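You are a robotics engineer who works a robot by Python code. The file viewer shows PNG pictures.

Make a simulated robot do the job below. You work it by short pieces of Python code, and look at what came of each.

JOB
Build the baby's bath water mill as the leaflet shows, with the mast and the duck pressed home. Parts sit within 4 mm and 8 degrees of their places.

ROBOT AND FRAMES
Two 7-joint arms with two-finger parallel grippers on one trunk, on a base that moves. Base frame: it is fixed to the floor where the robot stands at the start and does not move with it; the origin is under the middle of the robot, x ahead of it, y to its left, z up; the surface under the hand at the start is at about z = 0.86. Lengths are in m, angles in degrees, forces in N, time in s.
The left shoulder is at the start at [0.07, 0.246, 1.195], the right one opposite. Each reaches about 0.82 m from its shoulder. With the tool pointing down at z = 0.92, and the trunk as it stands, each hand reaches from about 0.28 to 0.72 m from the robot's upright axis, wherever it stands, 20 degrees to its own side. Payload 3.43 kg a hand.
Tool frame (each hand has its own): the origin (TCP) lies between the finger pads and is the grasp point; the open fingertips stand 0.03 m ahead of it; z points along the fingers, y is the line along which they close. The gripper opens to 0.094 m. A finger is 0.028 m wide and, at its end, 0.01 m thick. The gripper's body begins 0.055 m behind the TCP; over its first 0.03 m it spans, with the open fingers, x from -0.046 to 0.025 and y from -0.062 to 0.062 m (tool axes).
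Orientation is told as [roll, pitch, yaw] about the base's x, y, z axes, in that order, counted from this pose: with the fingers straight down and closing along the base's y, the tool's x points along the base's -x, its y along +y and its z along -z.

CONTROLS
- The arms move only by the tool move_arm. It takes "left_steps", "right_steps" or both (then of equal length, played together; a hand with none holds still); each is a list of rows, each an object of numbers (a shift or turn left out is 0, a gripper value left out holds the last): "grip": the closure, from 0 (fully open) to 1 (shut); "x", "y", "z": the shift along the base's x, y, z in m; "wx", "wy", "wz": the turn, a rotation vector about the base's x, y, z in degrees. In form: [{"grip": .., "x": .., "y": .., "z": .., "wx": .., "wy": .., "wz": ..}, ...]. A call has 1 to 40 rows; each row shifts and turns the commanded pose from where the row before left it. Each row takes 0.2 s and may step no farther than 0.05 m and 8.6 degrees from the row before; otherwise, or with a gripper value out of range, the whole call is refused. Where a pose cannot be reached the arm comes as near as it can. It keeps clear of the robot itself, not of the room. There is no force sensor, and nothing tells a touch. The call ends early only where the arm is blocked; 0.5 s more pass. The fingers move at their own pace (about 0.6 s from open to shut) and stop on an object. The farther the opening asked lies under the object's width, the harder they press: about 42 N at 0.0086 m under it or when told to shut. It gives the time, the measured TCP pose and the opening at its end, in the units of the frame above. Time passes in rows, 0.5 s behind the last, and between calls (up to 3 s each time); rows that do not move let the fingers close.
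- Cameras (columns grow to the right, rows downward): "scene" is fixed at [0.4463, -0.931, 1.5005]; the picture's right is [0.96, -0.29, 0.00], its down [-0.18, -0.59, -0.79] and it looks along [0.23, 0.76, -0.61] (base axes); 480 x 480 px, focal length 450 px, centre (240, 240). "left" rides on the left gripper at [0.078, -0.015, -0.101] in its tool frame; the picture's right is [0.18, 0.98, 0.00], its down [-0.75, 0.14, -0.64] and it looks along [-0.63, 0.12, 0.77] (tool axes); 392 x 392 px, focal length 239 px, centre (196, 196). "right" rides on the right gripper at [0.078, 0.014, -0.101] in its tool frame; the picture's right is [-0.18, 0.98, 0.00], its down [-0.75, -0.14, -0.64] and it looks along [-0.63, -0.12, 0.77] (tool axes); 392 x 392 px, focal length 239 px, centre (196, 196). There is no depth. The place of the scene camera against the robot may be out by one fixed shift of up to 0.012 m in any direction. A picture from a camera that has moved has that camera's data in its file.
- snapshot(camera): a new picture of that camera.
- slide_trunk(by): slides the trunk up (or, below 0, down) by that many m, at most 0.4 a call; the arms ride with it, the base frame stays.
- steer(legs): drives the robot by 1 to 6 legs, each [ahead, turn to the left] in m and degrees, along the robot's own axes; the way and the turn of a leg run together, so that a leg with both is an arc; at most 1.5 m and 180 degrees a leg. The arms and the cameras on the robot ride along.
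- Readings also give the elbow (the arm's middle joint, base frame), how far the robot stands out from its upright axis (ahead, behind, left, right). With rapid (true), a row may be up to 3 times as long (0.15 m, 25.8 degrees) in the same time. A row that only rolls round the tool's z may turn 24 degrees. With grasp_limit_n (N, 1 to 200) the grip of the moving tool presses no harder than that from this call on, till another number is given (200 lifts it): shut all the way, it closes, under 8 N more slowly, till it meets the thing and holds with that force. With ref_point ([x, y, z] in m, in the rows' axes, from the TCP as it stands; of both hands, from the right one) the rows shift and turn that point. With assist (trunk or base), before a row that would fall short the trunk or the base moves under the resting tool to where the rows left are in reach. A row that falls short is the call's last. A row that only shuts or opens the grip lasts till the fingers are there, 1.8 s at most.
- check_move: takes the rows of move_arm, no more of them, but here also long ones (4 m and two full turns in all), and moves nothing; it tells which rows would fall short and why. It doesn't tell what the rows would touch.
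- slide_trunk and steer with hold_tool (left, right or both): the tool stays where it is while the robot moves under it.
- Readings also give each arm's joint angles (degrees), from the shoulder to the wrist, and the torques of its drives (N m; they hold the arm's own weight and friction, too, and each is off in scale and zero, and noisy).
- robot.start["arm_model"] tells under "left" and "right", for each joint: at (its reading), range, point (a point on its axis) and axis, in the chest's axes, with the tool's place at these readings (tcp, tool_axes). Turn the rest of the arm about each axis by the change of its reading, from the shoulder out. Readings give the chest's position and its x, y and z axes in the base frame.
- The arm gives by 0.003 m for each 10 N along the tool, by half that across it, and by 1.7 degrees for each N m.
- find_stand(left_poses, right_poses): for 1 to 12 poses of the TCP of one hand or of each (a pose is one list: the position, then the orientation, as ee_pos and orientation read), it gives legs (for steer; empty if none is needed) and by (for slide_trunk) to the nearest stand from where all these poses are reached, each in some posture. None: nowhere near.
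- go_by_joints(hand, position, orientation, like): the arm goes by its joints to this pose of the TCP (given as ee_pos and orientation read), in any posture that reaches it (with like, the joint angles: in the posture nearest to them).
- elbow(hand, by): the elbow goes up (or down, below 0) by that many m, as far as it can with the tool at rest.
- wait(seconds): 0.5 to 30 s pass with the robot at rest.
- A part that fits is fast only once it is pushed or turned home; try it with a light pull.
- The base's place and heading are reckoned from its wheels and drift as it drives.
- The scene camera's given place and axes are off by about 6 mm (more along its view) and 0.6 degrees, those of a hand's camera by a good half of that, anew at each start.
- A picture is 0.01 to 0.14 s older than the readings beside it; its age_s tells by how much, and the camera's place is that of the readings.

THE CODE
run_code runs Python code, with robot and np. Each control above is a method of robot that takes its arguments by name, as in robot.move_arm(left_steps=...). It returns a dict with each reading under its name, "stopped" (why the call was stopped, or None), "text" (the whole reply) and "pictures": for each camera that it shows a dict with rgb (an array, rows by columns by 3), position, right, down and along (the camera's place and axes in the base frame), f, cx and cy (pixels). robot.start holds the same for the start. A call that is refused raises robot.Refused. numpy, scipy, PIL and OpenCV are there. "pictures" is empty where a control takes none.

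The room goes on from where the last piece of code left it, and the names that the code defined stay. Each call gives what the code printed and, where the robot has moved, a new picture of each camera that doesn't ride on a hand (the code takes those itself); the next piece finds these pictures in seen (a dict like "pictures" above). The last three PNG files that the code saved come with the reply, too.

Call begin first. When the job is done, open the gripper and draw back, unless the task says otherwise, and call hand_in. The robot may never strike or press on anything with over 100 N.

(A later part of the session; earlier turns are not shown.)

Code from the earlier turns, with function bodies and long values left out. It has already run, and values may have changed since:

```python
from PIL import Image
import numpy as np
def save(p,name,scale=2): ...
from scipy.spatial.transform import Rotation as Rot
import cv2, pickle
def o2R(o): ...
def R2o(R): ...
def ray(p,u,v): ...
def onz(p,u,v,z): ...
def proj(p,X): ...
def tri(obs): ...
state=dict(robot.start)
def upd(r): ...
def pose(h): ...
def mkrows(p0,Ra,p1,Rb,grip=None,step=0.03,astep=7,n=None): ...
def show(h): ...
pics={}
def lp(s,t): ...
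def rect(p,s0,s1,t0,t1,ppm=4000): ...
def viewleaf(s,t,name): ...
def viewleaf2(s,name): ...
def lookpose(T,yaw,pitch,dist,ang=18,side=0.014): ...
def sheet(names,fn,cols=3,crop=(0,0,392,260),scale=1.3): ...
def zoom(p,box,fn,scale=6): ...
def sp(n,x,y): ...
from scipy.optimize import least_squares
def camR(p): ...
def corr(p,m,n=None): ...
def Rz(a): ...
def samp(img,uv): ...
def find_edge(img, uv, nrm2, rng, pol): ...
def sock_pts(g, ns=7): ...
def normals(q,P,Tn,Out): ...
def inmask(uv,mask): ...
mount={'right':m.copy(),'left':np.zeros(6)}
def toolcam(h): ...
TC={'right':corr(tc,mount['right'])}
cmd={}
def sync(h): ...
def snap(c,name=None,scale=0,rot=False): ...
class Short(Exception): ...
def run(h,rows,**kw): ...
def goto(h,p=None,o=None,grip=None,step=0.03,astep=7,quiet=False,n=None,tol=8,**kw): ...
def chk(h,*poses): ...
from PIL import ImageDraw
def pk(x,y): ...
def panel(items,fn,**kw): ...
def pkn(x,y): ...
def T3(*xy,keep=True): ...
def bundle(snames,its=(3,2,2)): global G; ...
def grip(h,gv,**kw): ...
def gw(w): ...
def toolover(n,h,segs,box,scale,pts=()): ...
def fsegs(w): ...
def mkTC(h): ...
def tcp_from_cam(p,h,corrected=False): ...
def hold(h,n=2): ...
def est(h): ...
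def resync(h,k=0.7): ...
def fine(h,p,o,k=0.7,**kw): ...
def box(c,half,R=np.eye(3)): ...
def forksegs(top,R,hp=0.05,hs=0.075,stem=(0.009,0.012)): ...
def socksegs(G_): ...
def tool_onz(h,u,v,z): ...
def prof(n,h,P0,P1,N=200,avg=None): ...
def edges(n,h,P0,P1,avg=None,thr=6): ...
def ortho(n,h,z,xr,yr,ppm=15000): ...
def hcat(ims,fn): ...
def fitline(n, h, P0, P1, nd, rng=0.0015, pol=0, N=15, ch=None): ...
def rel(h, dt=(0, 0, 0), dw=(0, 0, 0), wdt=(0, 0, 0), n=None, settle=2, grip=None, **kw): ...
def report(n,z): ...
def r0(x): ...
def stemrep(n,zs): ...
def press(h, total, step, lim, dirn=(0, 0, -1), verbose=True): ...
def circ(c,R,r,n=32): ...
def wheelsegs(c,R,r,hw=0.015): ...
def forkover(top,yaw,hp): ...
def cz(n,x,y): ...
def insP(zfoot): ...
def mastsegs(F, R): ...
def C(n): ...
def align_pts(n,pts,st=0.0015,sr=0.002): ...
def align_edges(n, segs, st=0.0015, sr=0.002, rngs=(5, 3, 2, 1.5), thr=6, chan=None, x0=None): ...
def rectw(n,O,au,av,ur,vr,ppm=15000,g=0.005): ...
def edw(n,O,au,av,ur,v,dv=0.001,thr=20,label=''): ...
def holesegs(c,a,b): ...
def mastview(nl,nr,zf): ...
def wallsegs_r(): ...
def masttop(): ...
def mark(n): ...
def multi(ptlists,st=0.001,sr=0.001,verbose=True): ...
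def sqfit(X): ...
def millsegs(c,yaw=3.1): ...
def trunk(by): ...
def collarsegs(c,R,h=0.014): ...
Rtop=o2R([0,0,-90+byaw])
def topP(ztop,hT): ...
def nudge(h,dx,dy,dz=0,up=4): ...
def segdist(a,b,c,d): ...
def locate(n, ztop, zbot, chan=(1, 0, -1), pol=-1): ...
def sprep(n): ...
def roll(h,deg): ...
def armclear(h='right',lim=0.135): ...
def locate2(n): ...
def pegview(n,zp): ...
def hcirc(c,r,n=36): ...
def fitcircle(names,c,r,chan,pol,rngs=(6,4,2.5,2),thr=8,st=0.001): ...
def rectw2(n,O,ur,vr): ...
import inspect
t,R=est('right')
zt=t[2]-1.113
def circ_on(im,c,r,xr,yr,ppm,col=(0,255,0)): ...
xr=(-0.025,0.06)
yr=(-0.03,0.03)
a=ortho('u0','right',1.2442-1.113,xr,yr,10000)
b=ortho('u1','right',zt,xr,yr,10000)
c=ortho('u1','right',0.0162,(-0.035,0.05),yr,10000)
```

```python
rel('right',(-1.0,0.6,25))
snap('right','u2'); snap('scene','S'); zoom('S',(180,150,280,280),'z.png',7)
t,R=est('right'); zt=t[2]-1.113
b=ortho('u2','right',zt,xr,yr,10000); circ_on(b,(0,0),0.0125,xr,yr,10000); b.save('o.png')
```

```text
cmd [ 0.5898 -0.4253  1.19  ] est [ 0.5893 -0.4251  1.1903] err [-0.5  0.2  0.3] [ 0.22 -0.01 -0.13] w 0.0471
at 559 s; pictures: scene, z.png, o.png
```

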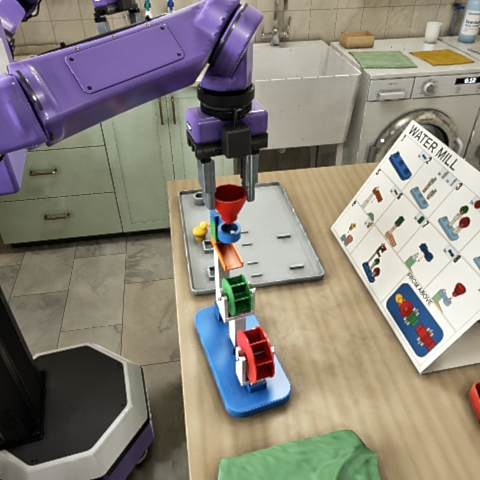

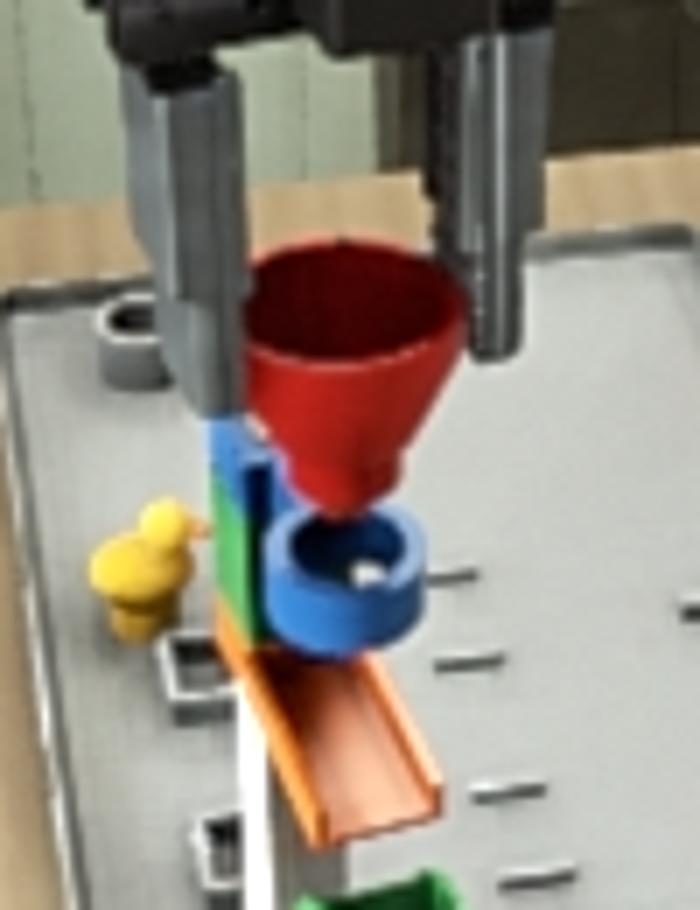

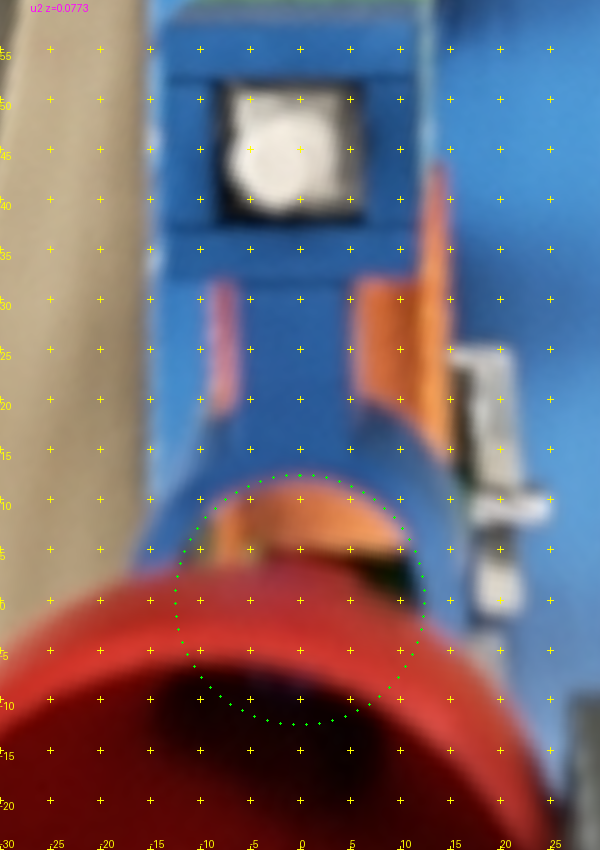

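```python
press('right',20,4,2.5)
snap('right','u3'); snap('scene','S'); zoom('S',(180,150,280,280),'z.png',7)
t,R=est('right'); zt=t[2]-1.113
b=ortho('u3','right',zt,xr,yr,10000); circ_on(b,(0,0),0.0125,xr,yr,10000); b.save('o.png')
```

```text
done 4.0 est [ 0.5898 -0.4233  1.1848] lag -1.2 [ 0.3  0.  -0.2] [9.25, -8.85, 9.03, -2.09, -0.14, -0.07, -0.04] 0.0471
done 8.0 est [ 0.5908 -0.4238  1.1825] lag 0.5 [ 0.3 -0.  -0.1] [9.14, -8.81, 9.13, -2.1, -0.11, -0.04, -0.07] 0.0471
done 12.0 est [ 0.5906 -0.4247  1.1782] lag 0.2 [ 0.3 -0.1 -0.2] [9.21, -8.88, 9.09, -2.54, -0.1, -0.17, -0.07] 0.0471
done 16.0 est [ 0.5912 -0.4236  1.1747] lag 0.7 [ 0.3 -0.  -0.1] [10.02, -8.84, 9.06, -1.99, -0.12, -0.12, 0.0] 0.0471
done 20.0 est [ 0.5908 -0.4243  1.1708] lag 0.8 [ 0.3 -0.  -0.1] [9.05, -8.82, 9.2, -2.11, -0.13, -0.05, -0.07] 0.0471
at 564 s; pictures: scene, z.png, o.png
```

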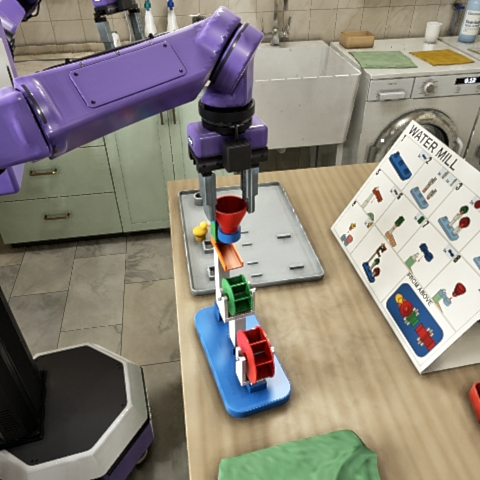

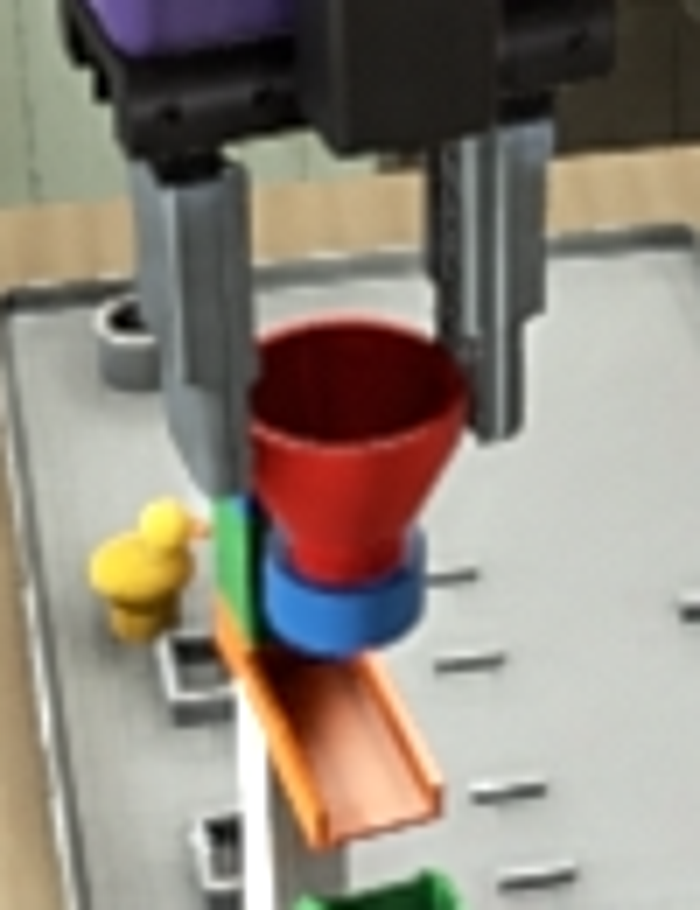

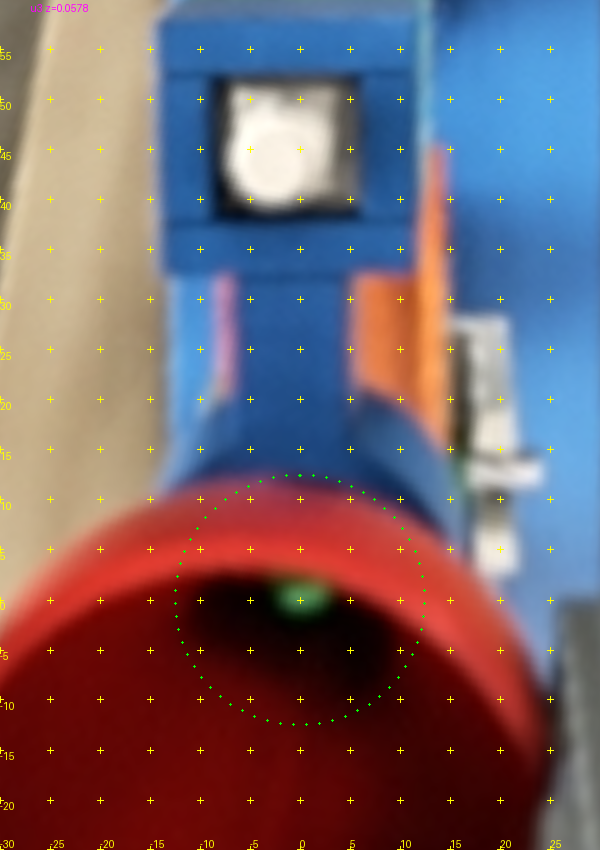

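```python
press('right',14,2,2.0)
snap('right','u4'); snap('scene','S'); zoom('S',(180,150,280,280),'z.png',7)
t,R=est('right'); zt=t[2]-1.113
b=ortho('u4','right',zt,xr,yr,10000); c=ortho('u4','right',0.0162,(-0.035,0.05),yr,10000);circ_on(c,(0,-0.0003),0.0245,(-0.035,0.05),yr,10000); hcat([b,c],'o.png')
```

```text
done 2.0 est [ 0.5913 -0.4248  1.1701] lag 2.1 [ 0.2 -0.  -0.1] [9.3, -8.91, 9.35, -1.94, -0.04, -0.13, -0.03] 0.0471
at 565 s; pictures: scene, z.png, o.png
```

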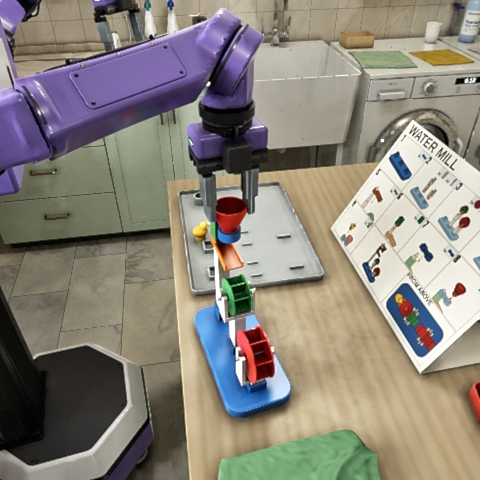

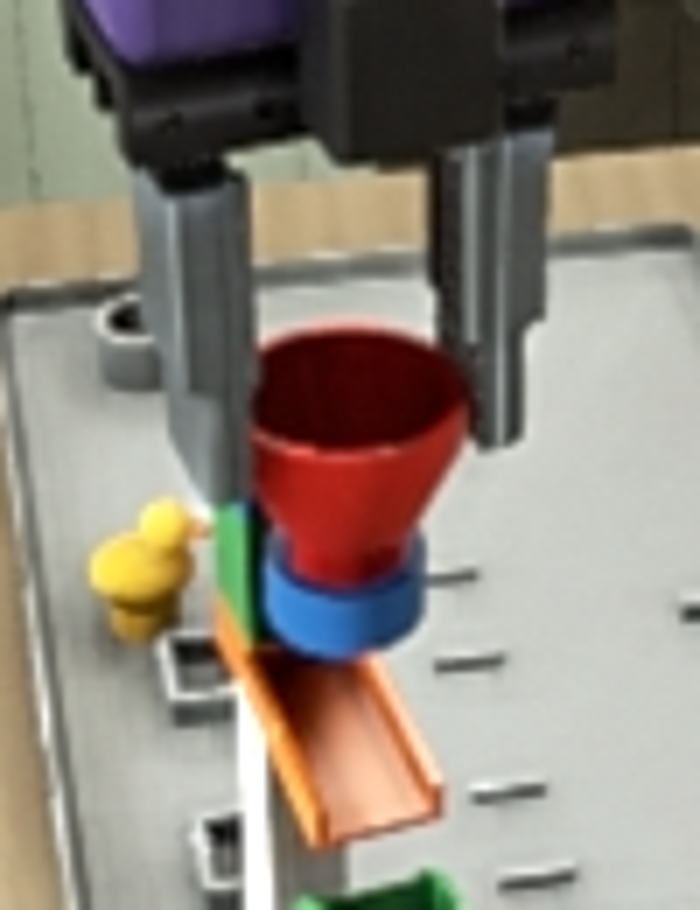

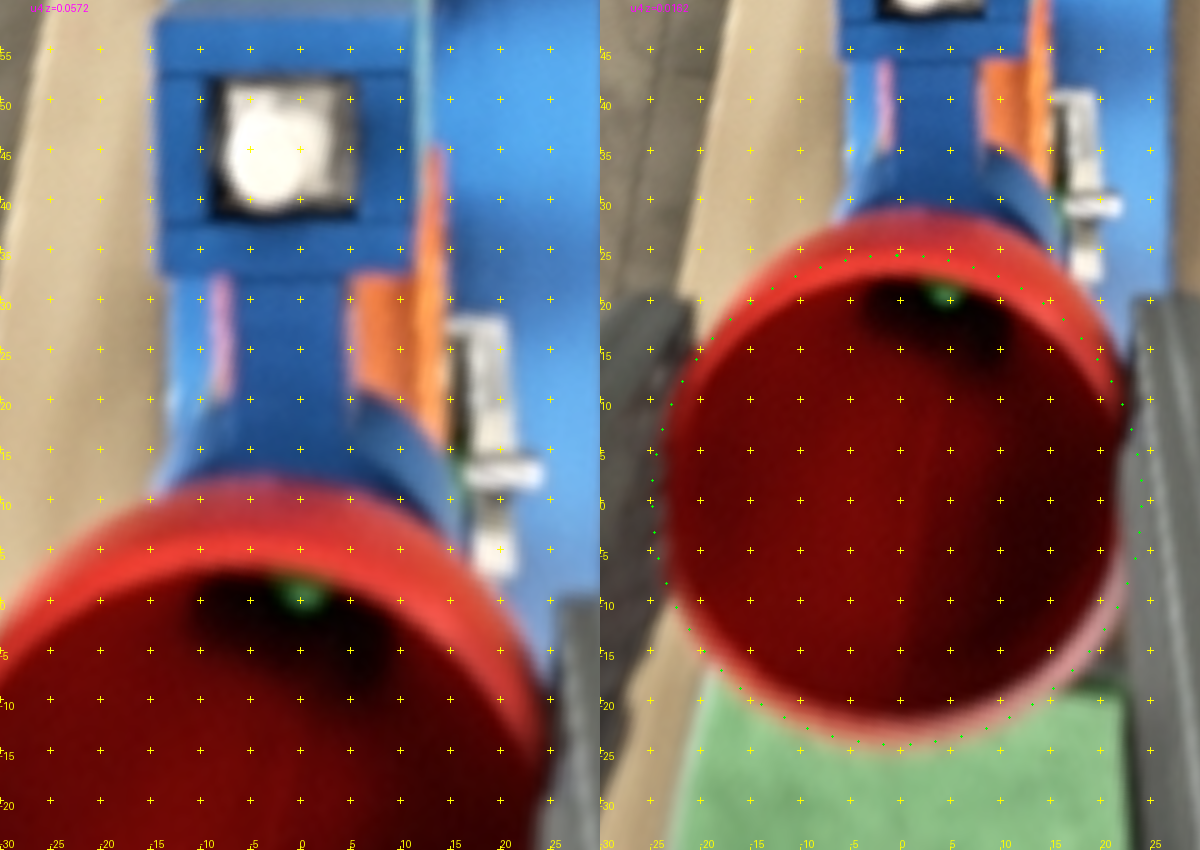

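```python
rel('right',(0,-0.7,2))
press('right',8,2,2.8)
snap('right','u4'); snap('scene','S'); zoom('S',(180,150,280,280),'z.png',7)
t,R=est('right'); zt=t[2]-1.113
b=ortho('u4','right',zt,xr,yr,10000); c=ortho('u4','right',0.0162,(-0.035,0.05),yr,10000);circ_on(c,(0,-0.0003),0.0245,(-0.035,0.05),yr,10000); hcat([b,c],'o.png')
```

```text
cmd [ 0.5891 -0.4253  1.166 ] est [ 0.5888 -0.4242  1.1675] err [-0.2  1.1  1.5] [ 0.34 -0.06 -0.13] w 0.0471
done 2.0 est [ 0.5908 -0.4244  1.1654] lag 1.4 [ 0.3 -0.1 -0.1] [9.02, -9.47, 9.25, -1.88, -0.12, -0.05, -0.07] 0.0471
done 4.0 est [ 0.5883 -0.4236  1.1627] lag 0.7 [ 0.3 -0.1 -0.2] [9.93, -8.88, 9.25, -1.79, -0.08, -0.15, 0.01] 0.0471
done 6.0 est [ 0.5893 -0.4239  1.1611] lag 1.1 [ 0.3 -0.  -0.2] [9.06, -8.8, 9.2, -1.91, -0.12, -0.07, -0.05] 0.0471
done 8.0 est [ 0.5895 -0.4239  1.1607] lag 2.7 [ 0.3 -0.1 -0.2] [8.44, -8.32, 7.81, -1.28, -0.02, -0.09, 0.01] 0.0471
at 569 s; pictures: scene, z.png, o.png
```

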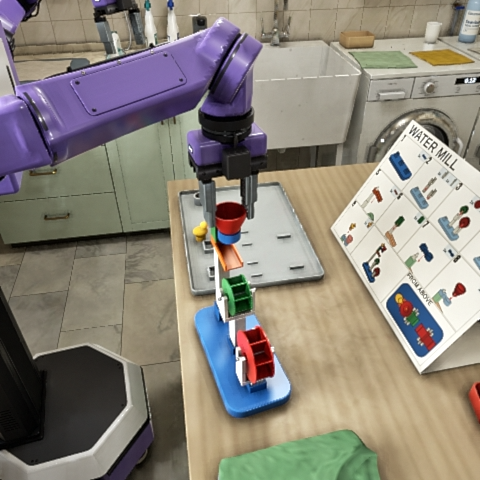

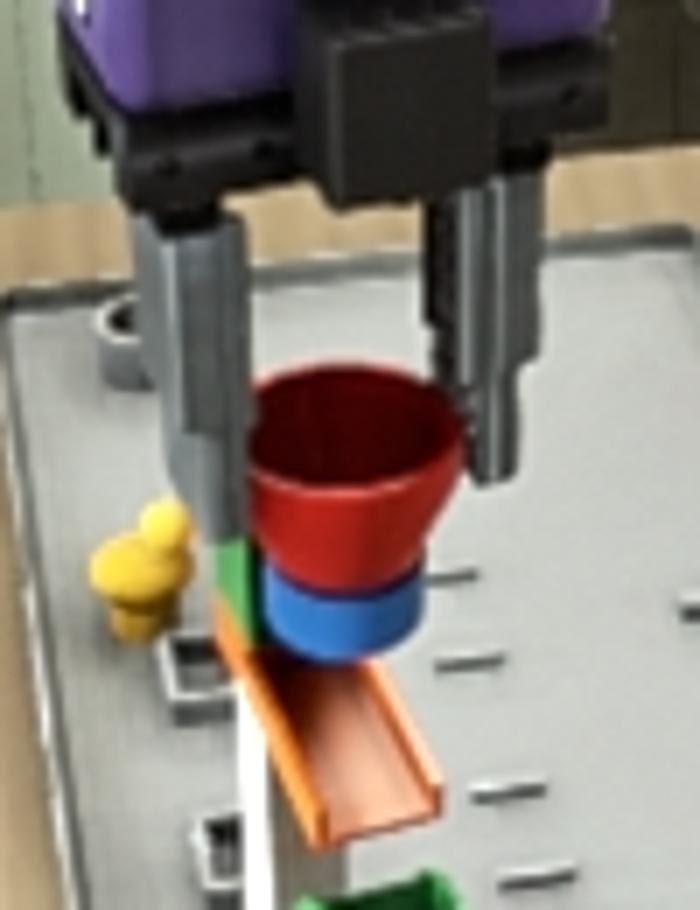

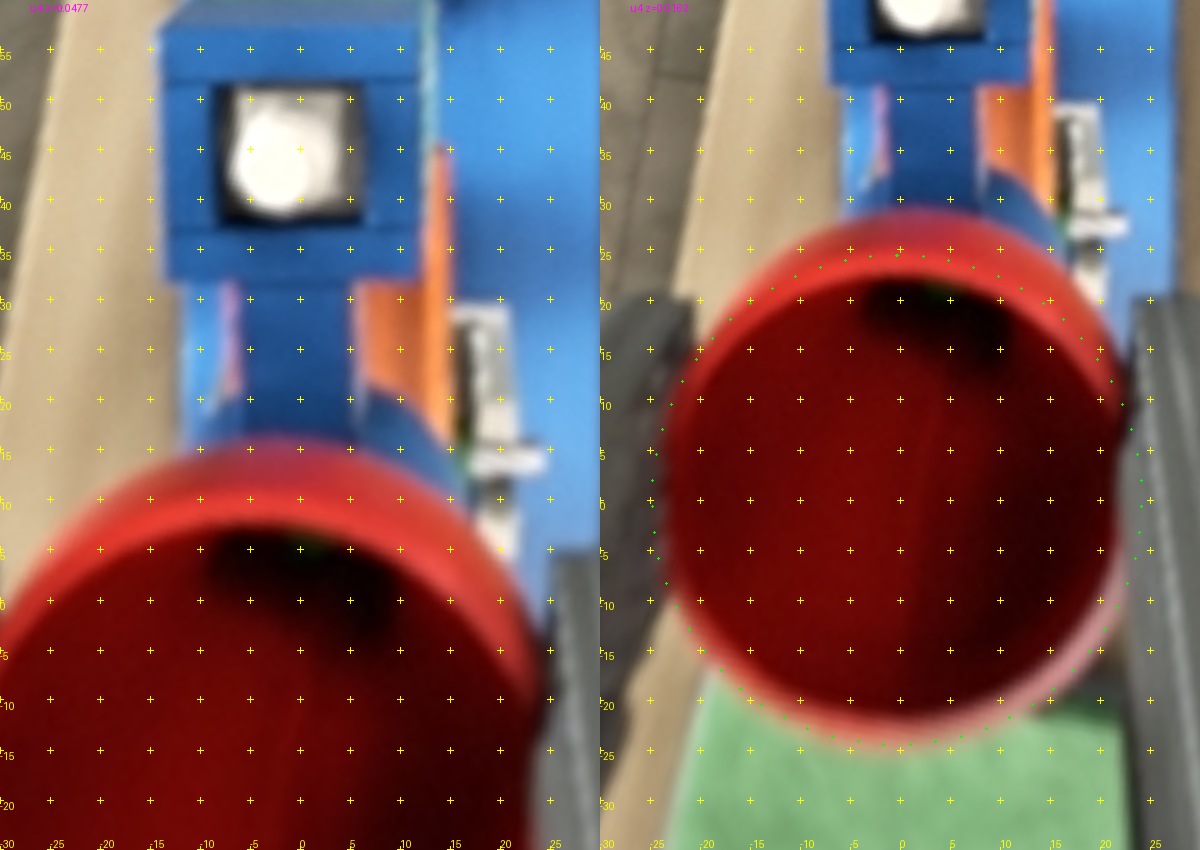

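```python
rel('right',(0,0,-1))
grip('right',gw(0.072)); hold('right')
snap('right','u5')
goto('right',cmd['right'][0]+[0,0,0.06],step=0.012); hold('right')
snap('right','u6',2); snap('scene','S'); zoom('S',(180,150,280,280),'z.png',7)
```

```text
cmd [ 0.5891 -0.4253  1.159 ] est [ 0.5895 -0.424   1.1609] err [0.5 1.3 1.9] [ 0.33  0.01 -0.18] w 0.0471
width 0.0723
right cmd [ 0.5891 -0.4253  1.219 ] [  0.    0.  -86.7] err [1.8 2.  2. ] [ 0.3 -0.1 -0.1] w 0.0723 q [160.8, 69.8, 34.2, 99.4, -25.3, -123.9, 150.5]
at 573 s; pictures: scene, u6.png, z.png
```

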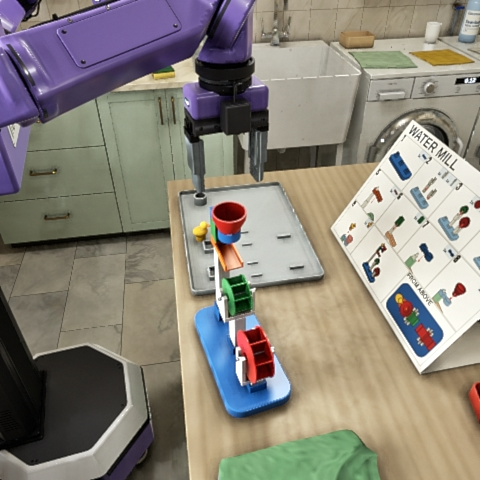

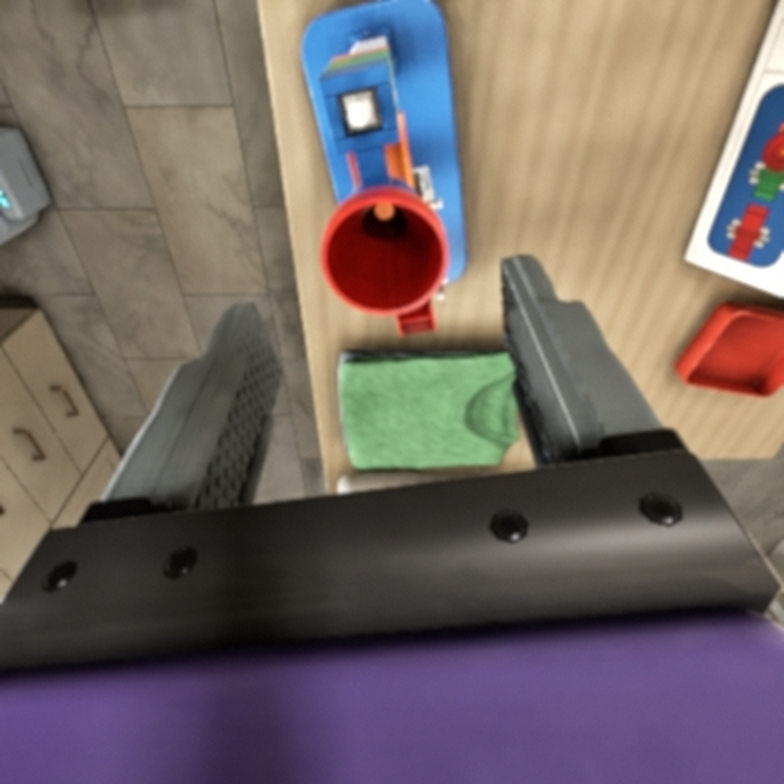

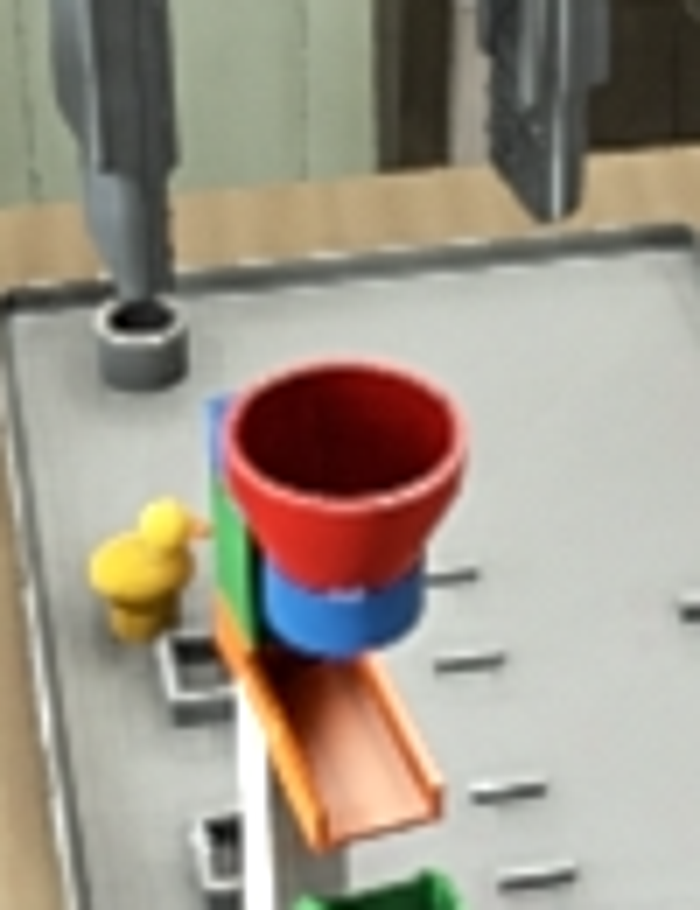

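```python
D0=np.array([0.60,-0.10,0.893])
for n in ['d0','d1','d2','d3','d4','h1','h2','h4','r0','r4','f0','f1']:
    c=C(n); print(n,c['position'].round(3),proj(c,D0).round(0),np.linalg.norm(c['position']-D0).round(3))
```

```text
d0 [ 0.538 -0.082  1.069] [188. 111.] 0.187
d1 [ 0.582 -0.083  1.073] [175.  40.] 0.182
d2 [ 0.608 -0.032  1.067] [194. 117.] 0.187
d3 [ 0.609 -0.073  1.073] [186.  52.] 0.182
d4 [0.615 0.031 0.998] [172. 112.] 0.169
h1 [ 0.636 -0.085  1.089] [152.  44.] 0.199
h2 [ 0.638 -0.085  1.033] [133.  60.] 0.146
h4 [ 0.637 -0.085  1.105] [153.  41.] 0.216
r0 [0.559 0.016 1.1  ] [67. 94.] 0.241
r4 [0.639 0.019 1.087] [166. 164.] 0.231
f0 [ 0.486 -0.256  1.199] [343.  67.] 0.362
f1 [ 0.61  -0.259  1.223] [329.  69.] 0.366
at 573 s; pictures: none, as the robot has not moved
```

```python
panel([(n,D0) for n in ['d0','d1','d2','d3','d4','h2']],'p.png',half=45,scale=6,cols=3,pts=[D0])
```

```text
at 573 s; pictures: p.png
```

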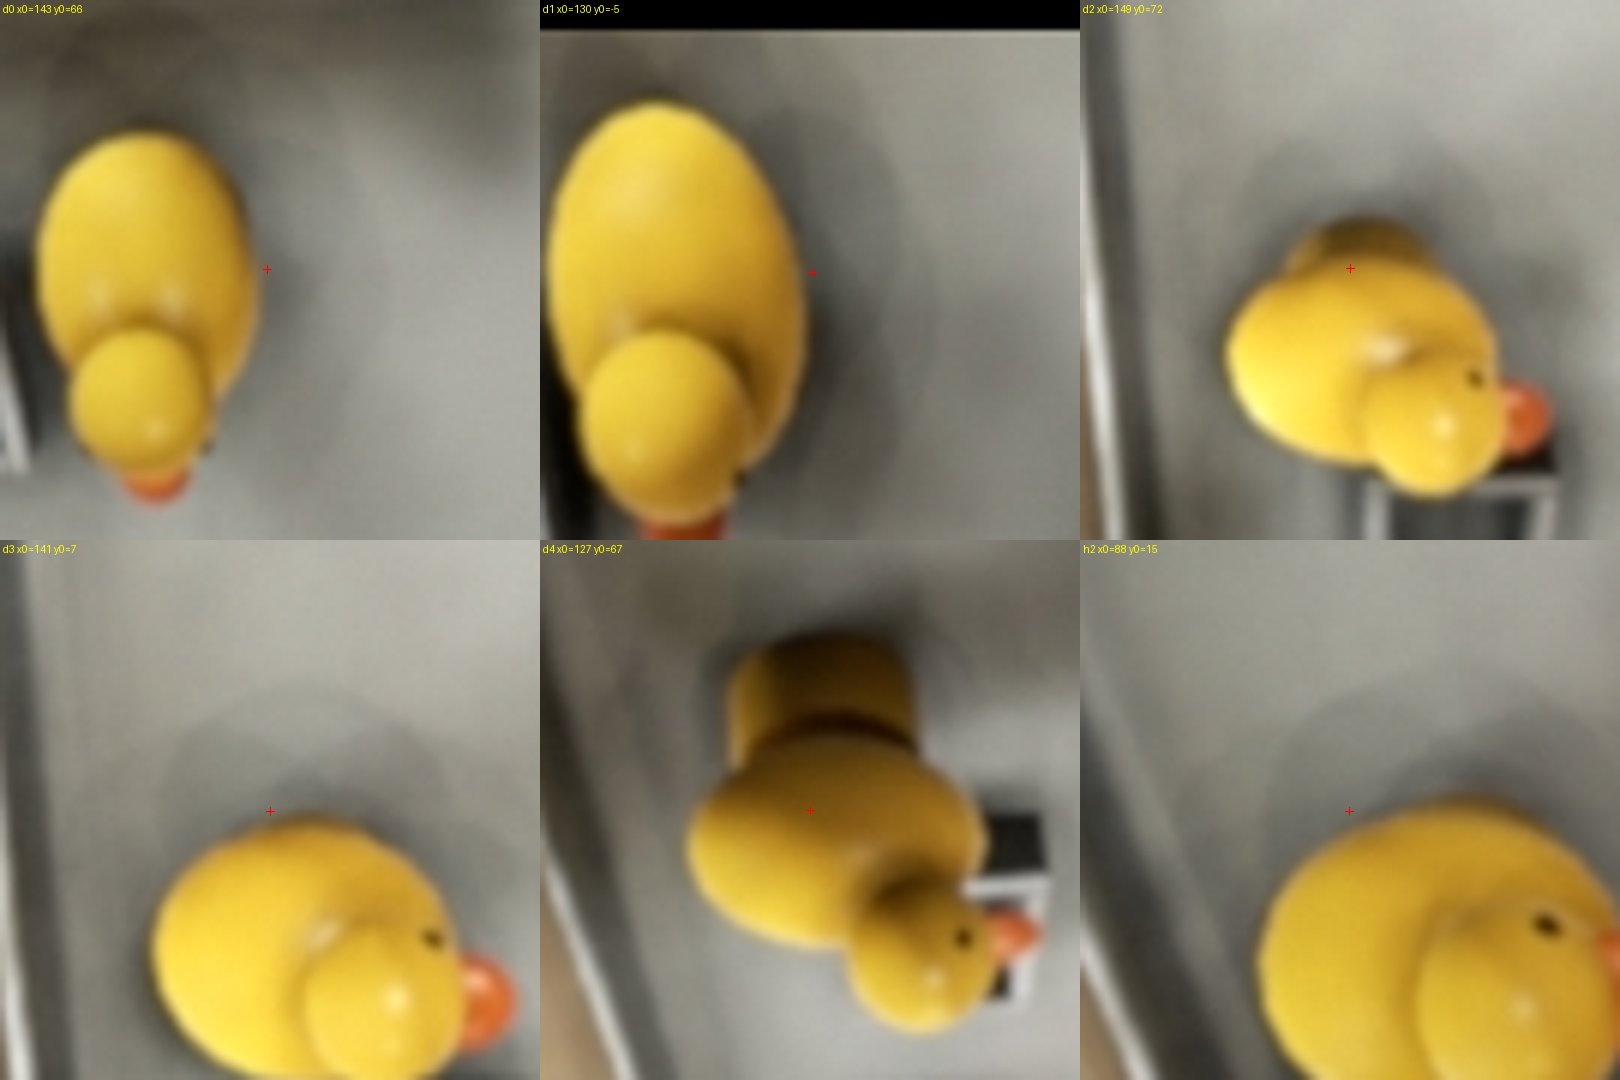

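```python
def sph(n=500):
    i=np.arange(n)+0.5; ph=np.arccos(1-2*i/n); th=np.pi*(1+5**0.5)*i
    return np.c_[np.cos(th)*np.sin(ph),np.sin(th)*np.sin(ph),np.cos(ph)]
SP=sph(900); ANG=np.linspace(0,2*np.pi,90,endpoint=False); ND=np.c_[np.cos(ANG),np.sin(ANG)]
def duckparts(s):
    # duck frame: origin = centre of socket's underside, x = beak
    bxo,bz_,a,b,c,hx,hz,hr,kx,kz,ka,kb,kc,cr,ch=s
    cyl=np.r_[np.c_[cr*ND,np.zeros(90)],np.c_[cr*ND,np.full(90,ch)]]
    return [SP*[a,b,c]+[bxo,0,bz_],SP[::2]*hr+[hx,0,hz],SP[::3]*[ka,kb,kc]+[kx,0,kz],cyl]
def sdist(q,parts,P):
    out=[]
    for V in parts:
        uv=proj(q,V); h=(uv@ND.T).max(0); out.append((P@ND.T-h).max(1))
    return np.min(out,0)
def duckedge(n,c,half=60,thr=0.42):
    rgb=pics[n]['rgb'].astype(float); 
    k=4; uv=np.array(c); x0,y0=max(0,int(uv[0]-half)),max(0,int(uv[1]-half)); sub=rgb[y0:y0+2*half,x0:x0+2*half]
    sub=cv2.resize(sub,None,fx=k,fy=k,interpolation=cv2.INTER_CUBIC)
    # chroma with local normalisation
    ch=(sub[...,0]-sub[...,2]); sat=ch/(sub[...,0]+12)
    m=(sat>0.5).astype(np.uint8); nlab,lab,st_,cen=cv2.connectedComponentsWithStats(m); j=1+np.argmax(st_[1:,4]); m=(lab==j).astype(np.uint8)
    loc=cv2.dilate((ch*m).astype(np.float32),cv2.getStructuringElement(cv2.MORPH_ELLIPSE,(4*k+1,4*k+1)))
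    m2=((ch>0.5*loc+6)&(loc>0)).astype(np.uint8)
    cs,_=cv2.findContours(m2,cv2.RETR_EXTERNAL,cv2.CHAIN_APPROX_NONE); cs=max(cs,key=len)[:,0,:].astype(float)
    ok=(cs[:,0]>2)&(cs[:,1]>2)&(cs[:,0]<sub.shape[1]-3)&(cs[:,1]<sub.shape[0]-3)
    return ((cs[ok]+0.5)/k+[x0,y0])[::6]
D1=np.array([0.605,-0.112,0.895])
names=['d0','d1','d2','d3','d4','h1','h2','h4','r0','r4']
E={n:duckedge(n,proj(C(n),D1)) for n in names}
s0=np.array([0,0.026,0.019,0.014,0.012,0.010,0.041,0.009,0.02,0.04,0.005,0.004,0.002,0.0115,0.015])
base={n:corr(pics[n],mount['right']) for n in names}
def resd(x):
    P=np.r_[x[:2],x[2]];R=Rz(x[3]*1e3); parts=[V@R.T+P for V in duckparts(x[4:19])]; nz=x[19:].reshape(-1,3)
    return np.concatenate([sdist(corr(base[n],np.zeros(6),np.r_[nz[i],0,0,0]),parts,E[n])/0.5 for i,n in enumerate(names)]+[x[19:]/0.0004,(x[4:19]-s0)/0.003,[(x[2]-0.8655)/0.001]])
so=least_squares(resd,np.r_[0.604,-0.112,0.8655,0,s0,np.zeros(3*len(names))],x_scale=1e-3,loss='soft_l1',diff_step=None,max_nfev=30)
x=so.x; print(x[:3],x[3]*1e3,(x[4:19]*1e3).round(1),np.std(so.fun)*0.5,(x[19:].reshape(-1,3)*1e3).round(1).tolist())
DS=x[4:19].copy(); DP=x[:3].copy(); Dyaw=x[3]*1e3
def showduck(names,qs,parts,fn,cen,half=50,scale=5,cols=4,E=None):
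    W=2*half*scale; out=Image.new('RGB',(W*min(cols,len(names)),W*((len(names)+cols-1)//cols)))
    for i,(n,q) in enumerate(zip(names,qs)):
        uv=proj(q,cen); x0,y0=int(uv[0]-half),int(uv[1]-half)
        im=Image.fromarray(pics[n]['rgb']).crop((x0,y0,x0+2*half,y0+2*half)).resize((W,W),Image.BICUBIC); d=ImageDraw.Draw(im)
        for V in parts:
            hu=cv2.convexHull(proj(q,V).astype(np.float32))[:,0,:]; hu=(hu-[x0,y0])*scale; d.line([tuple(a) for a in hu]+[tuple(hu[0])],fill=(255,0,255))
        if E is not None and n in E:
            for a in (E[n]-[x0,y0])*scale: d.ellipse([a[0]-1,a[1]-1,a[0]+1,a[1]+1],fill=(0,255,255))
        d.text((3,3),n,fill=(255,255,0)); out.paste(im,((i%cols)*W,(i//cols)*W))
    out.save(fn)
parts=[V@Rz(Dyaw).T+DP for V in duckparts(DS)]
showduck(names[:8],[corr(base[n],np.zeros(6),np.r_[x[19+3*i:22+3*i],0,0,0]) for i,n in enumerate(names[:8])],parts,'p.png',D1,scale=4,E=E)
```

```text
[ 0.6007 -0.1163  0.8652] -8.868350059859322 [ 0.3 21.6 18.  13.9  9.9  9.3 37.   8.9 17.9 34.9  6.1  5.1  0.9 11.7
 14.5] 0.3260410457757374 [[-0.6, -0.1, 0.1], [-0.3, -0.1, -0.1], [0.8, -0.7, 0.0], [-1.1, 0.5, -0.8], [-0.1, -0.2, 0.5], [0.5, 0.8, 0.1], [-0.1, 0.0, -0.0], [1.2, 0.1, -0.2], [-0.3, 0.4, -0.2], [0.4, -1.0, 1.1]]
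at 573 s; pictures: p.png
```

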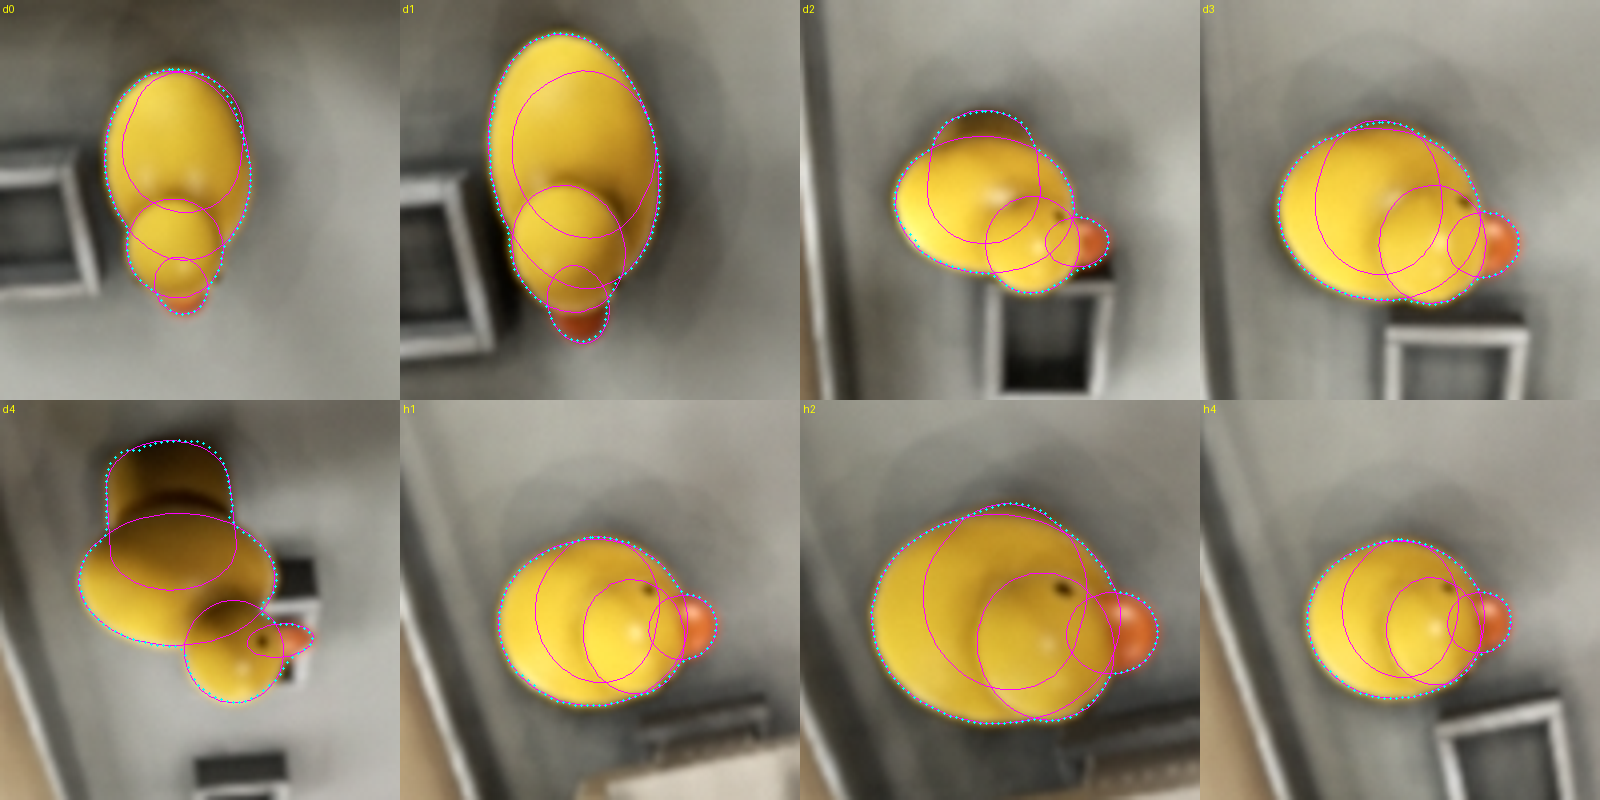

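```python
Rd=o2R([0,0,Dyaw])
goto('right',(0.60,-0.41,1.25),Rtop,step=0.02); armclear()
goto('right',(0.65,-0.28,1.25),[0,0,-75],step=0.03); armclear()
goto('right',(0.65,-0.15,1.20),[0,0,-45],step=0.03); armclear()
goto('right',(0.63,-0.116,1.10),[0,0,-25],step=0.03); armclear()
goto('right',(0.601,-0.116,1.01),Rd,step=0.03,grip=gw(0.05)); armclear()
```

```text
right cmd [ 0.6  -0.41  1.25] [  0.    0.  -86.7] err [0.7 2.2 1.4] [ 0.1  0.  -0.2] w 0.0723 q [160.4, 63.1, 35.0, 95.3, -19.9, -123.7, 150.1]
elbow [ 0.2821 -0.4964  1.3713] to mast: upper 0.365 fore 0.266 q [160.4, 63.1, 35.0, 95.3, -19.9, -123.7, 150.1]
right cmd [ 0.65 -0.28  1.25] [  0.   0. -75.] err [-1.   0.5  3. ] [-0.   0.1 -0.1] w 0.0723 q [145.0, 44.7, 47.6, 90.4, -17.4, -112.6, 143.9]
elbow [ 0.3578 -0.4318  1.414 ] to mast: upper 0.333 fore 0.269 q [145.0, 44.7, 47.6, 90.4, -17.4, -112.6, 143.9]
right cmd [ 0.65 -0.15  1.2 ] [  0.   0. -45.] err [-1.2  1.7  0.3] [-0.1 -0.2  0. ] w 0.0723 q [132.6, 33.2, 59.1, 93.8, -24.4, -101.6, 125.5]
elbow [ 0.4106 -0.385   1.4087] to mast: upper 0.296 fore 0.260 q [132.6, 33.2, 59.1, 93.8, -24.4, -101.6, 125.5]
right cmd [ 0.63  -0.116  1.1  ] [  0.   0. -25.] err [0.4 3.4 0.1] [-0.1 -0.2  0.2] w 0.0723 q [120.8, 32.7, 61.5, 102.0, -40.1, -89.8, 111.1]
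elbow [ 0.4409 -0.3807  1.363 ] to mast: upper 0.242 fore 0.207 q [120.8, 32.7, 61.5, 102.0, -40.1, -89.8, 111.1]
right cmd [ 0.601 -0.116  1.01 ] [ 0.   0.  -8.9] err [-0.3  2.4  1.8] [ 0.3 -0.1  0.1] w 0.0539 q [110.0, 35.3, 60.6, 109.0, -56.4, -80.9, 99.4]
elbow [ 0.453  -0.3905  1.3181] to mast: upper 0.200 fore 0.159 q [110.0, 35.3, 60.6, 109.0, -56.4, -80.9, 99.4]
at 580 s; pictures: scene
```

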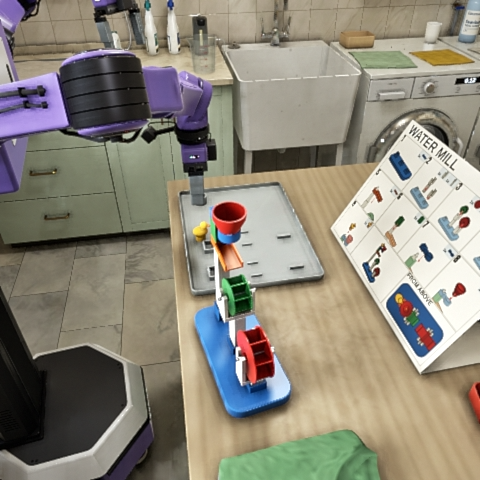

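```python
r=robot.elbow(hand='right',by=0.2); upd(r); print(r['text'][:300]); hold('right'); resync('right'); armclear()
goto('right',(0.601,-0.116,0.96),Rd,step=0.02); armclear()
snap('right','k0',2)
```

```text
t: 581.5
left_ee_pos: [0.5176, 0.3003, 1.2198]
left_orientation: [0.3, -10.1, -50.1]
left_width: 0.094
left_joint angles: [138.4, 83.6, 70.6, 126.7, -24.4, -123.6, 39.1]
left_joint torques: [9.15, -6.14, 6.95, -4.3, 0.12, 0.08, 0.0]
left_elbow: [0.2616, 0.5339, 1.2845]
right_ee_pos: [0.6012, -0.114,
resync [-0.9  2.3  1.5] [ 0.35 -0.11 -0.08]
elbow [ 0.4168 -0.235   1.4526] to mast: upper 0.349 fore 0.254 q [140.9, 0.9, 22.4, 109.1, -13.6, -42.5, 57.2]
right cmd [ 0.601 -0.116  0.96 ] [ 0.   0.  -8.9] err [ 1.   0.6 -0.2] [-0.2  0.  -0. ] w 0.0502 q [133.5, -2.7, 19.9, 106.5, -16.2, -35.8, 56.1]
elbow [ 0.442  -0.224   1.4231] to mast: upper 0.326 fore 0.241 q [133.5, -2.7, 19.9, 106.5, -16.2, -35.8, 56.1]
at 583 s; pictures: scene, k0.png
```

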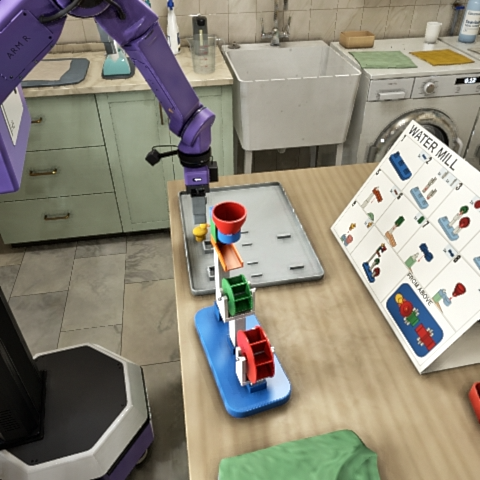

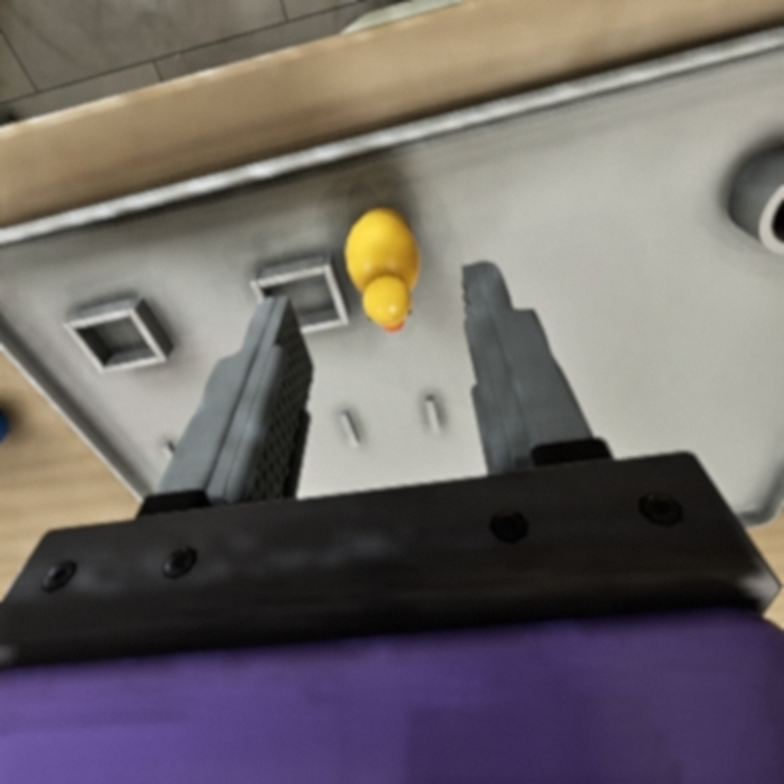

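```python
DPARTS=duckparts(DS)
RDT=np.diag([-1.,1,-1])  # duck axes in tool axes
def duck_in_tool(n,p0,sz=0.001,stilt=0.5,syaw=3,show=None,Ein=None):
    q=TC['right']; p0=np.array(p0,float)
    Ed=duckedge(n,proj(q,p0+[0,0,-0.028])) if Ein is None else Ein
    def mk(x):
        R=Rot.from_rotvec(x[3:]*1e3,degrees=True).as_matrix()@RDT; c=np.array([DS[0],0,DS[1]])
        return [(V-c)@R.T+x[:3]+RDT@c for V in DPARTS]
    def res(x): return np.r_[sdist(q,mk(x),Ed)/0.4,(x[2]-p0[2])/sz*3,x[3]*1e3/stilt*3,x[4]*1e3/stilt*3,x[5]*1e3/syaw]
    so=least_squares(res,np.r_[p0,0,0,0],x_scale=1e-3,loss='soft_l1'); x=so.x
    print(n,'underside in tool',(x[:3]*1e3).round(1),'rot',(x[3:]*1e3).round(1),'rms',(np.std(so.fun)*0.4).round(2))
    if show: showduck([n],[q],mk(x),show,p0+[0,0,-0.025],scale=7,E={n:Ed})
    return x
fine('right',np.array((0.6007,-0.1163,0.945)),Rd)
snap('right','k1'); t,R=est('right')
x=duck_in_tool('k1',(0,0,t[2]-0.8652),show='p.png')
x=duck_in_tool('k1',(0,0,t[2]-0.8652),sz=0.02)
ortho('k1','right',t[2]-0.876,(-0.04,0.03),(-0.07,0.03),10000).save('o.png')
```

```text
resync [-0.2  1.6 -0.9] [-0.24  0.05 -0.06]
at [ 0.6007 -0.1166  0.9457] err [ 0.  -0.3  0.7] [-0.19  0.12 -0.01] q [131.5, -3.5, 19.1, 105.8, -16.9, -33.9, 55.6]
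k1 underside in tool [ 0.2  0.2 81.7] rot [0.1 0.2 0.1] rms 0.32
k1 underside in tool [ 0.   0.1 82.1] rot [ 0.1  0.4 -0. ] rms 0.3
at 585 s; pictures: scene, p.png, o.png
```

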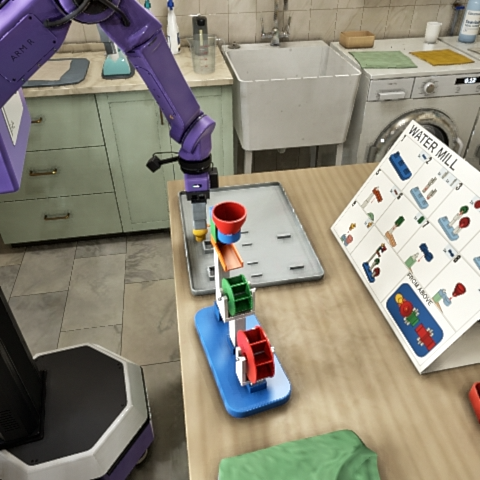

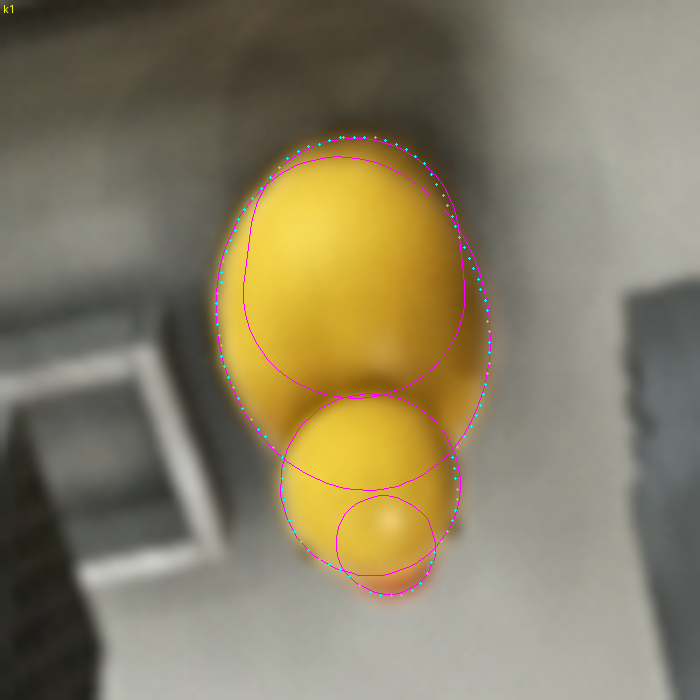

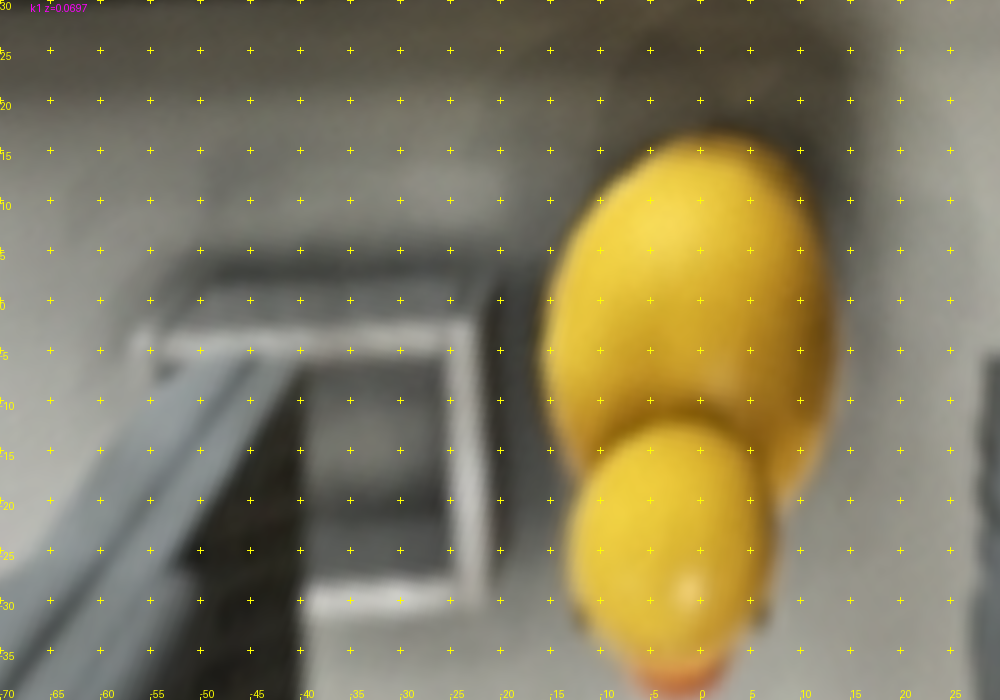

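```python
rel('right',(0.1,0.5,30),grip=gw(0.040))
snap('right','k2'); t,R=est('right')
x=duck_in_tool('k2',(0,0,0.0517),sz=0.02,show='p.png'); armclear()
```

```text
cmd [ 0.6007 -0.1158  0.915 ] est [ 0.6018 -0.1156  0.9152] err [1.1 0.2 0.2] [ 0.08  0.02 -0.03] w 0.0398
k2 underside in tool [-1.3 -0.4 53.2] rot [-0.1  2.7 -1.8] rms 0.89
elbow [ 0.4622 -0.2118  1.396 ] to mast: upper 0.306 fore 0.233 q [126.7, -5.3, 17.6, 103.6, -18.1, -30.1, 54.7]
at 587 s; pictures: scene, p.png
```

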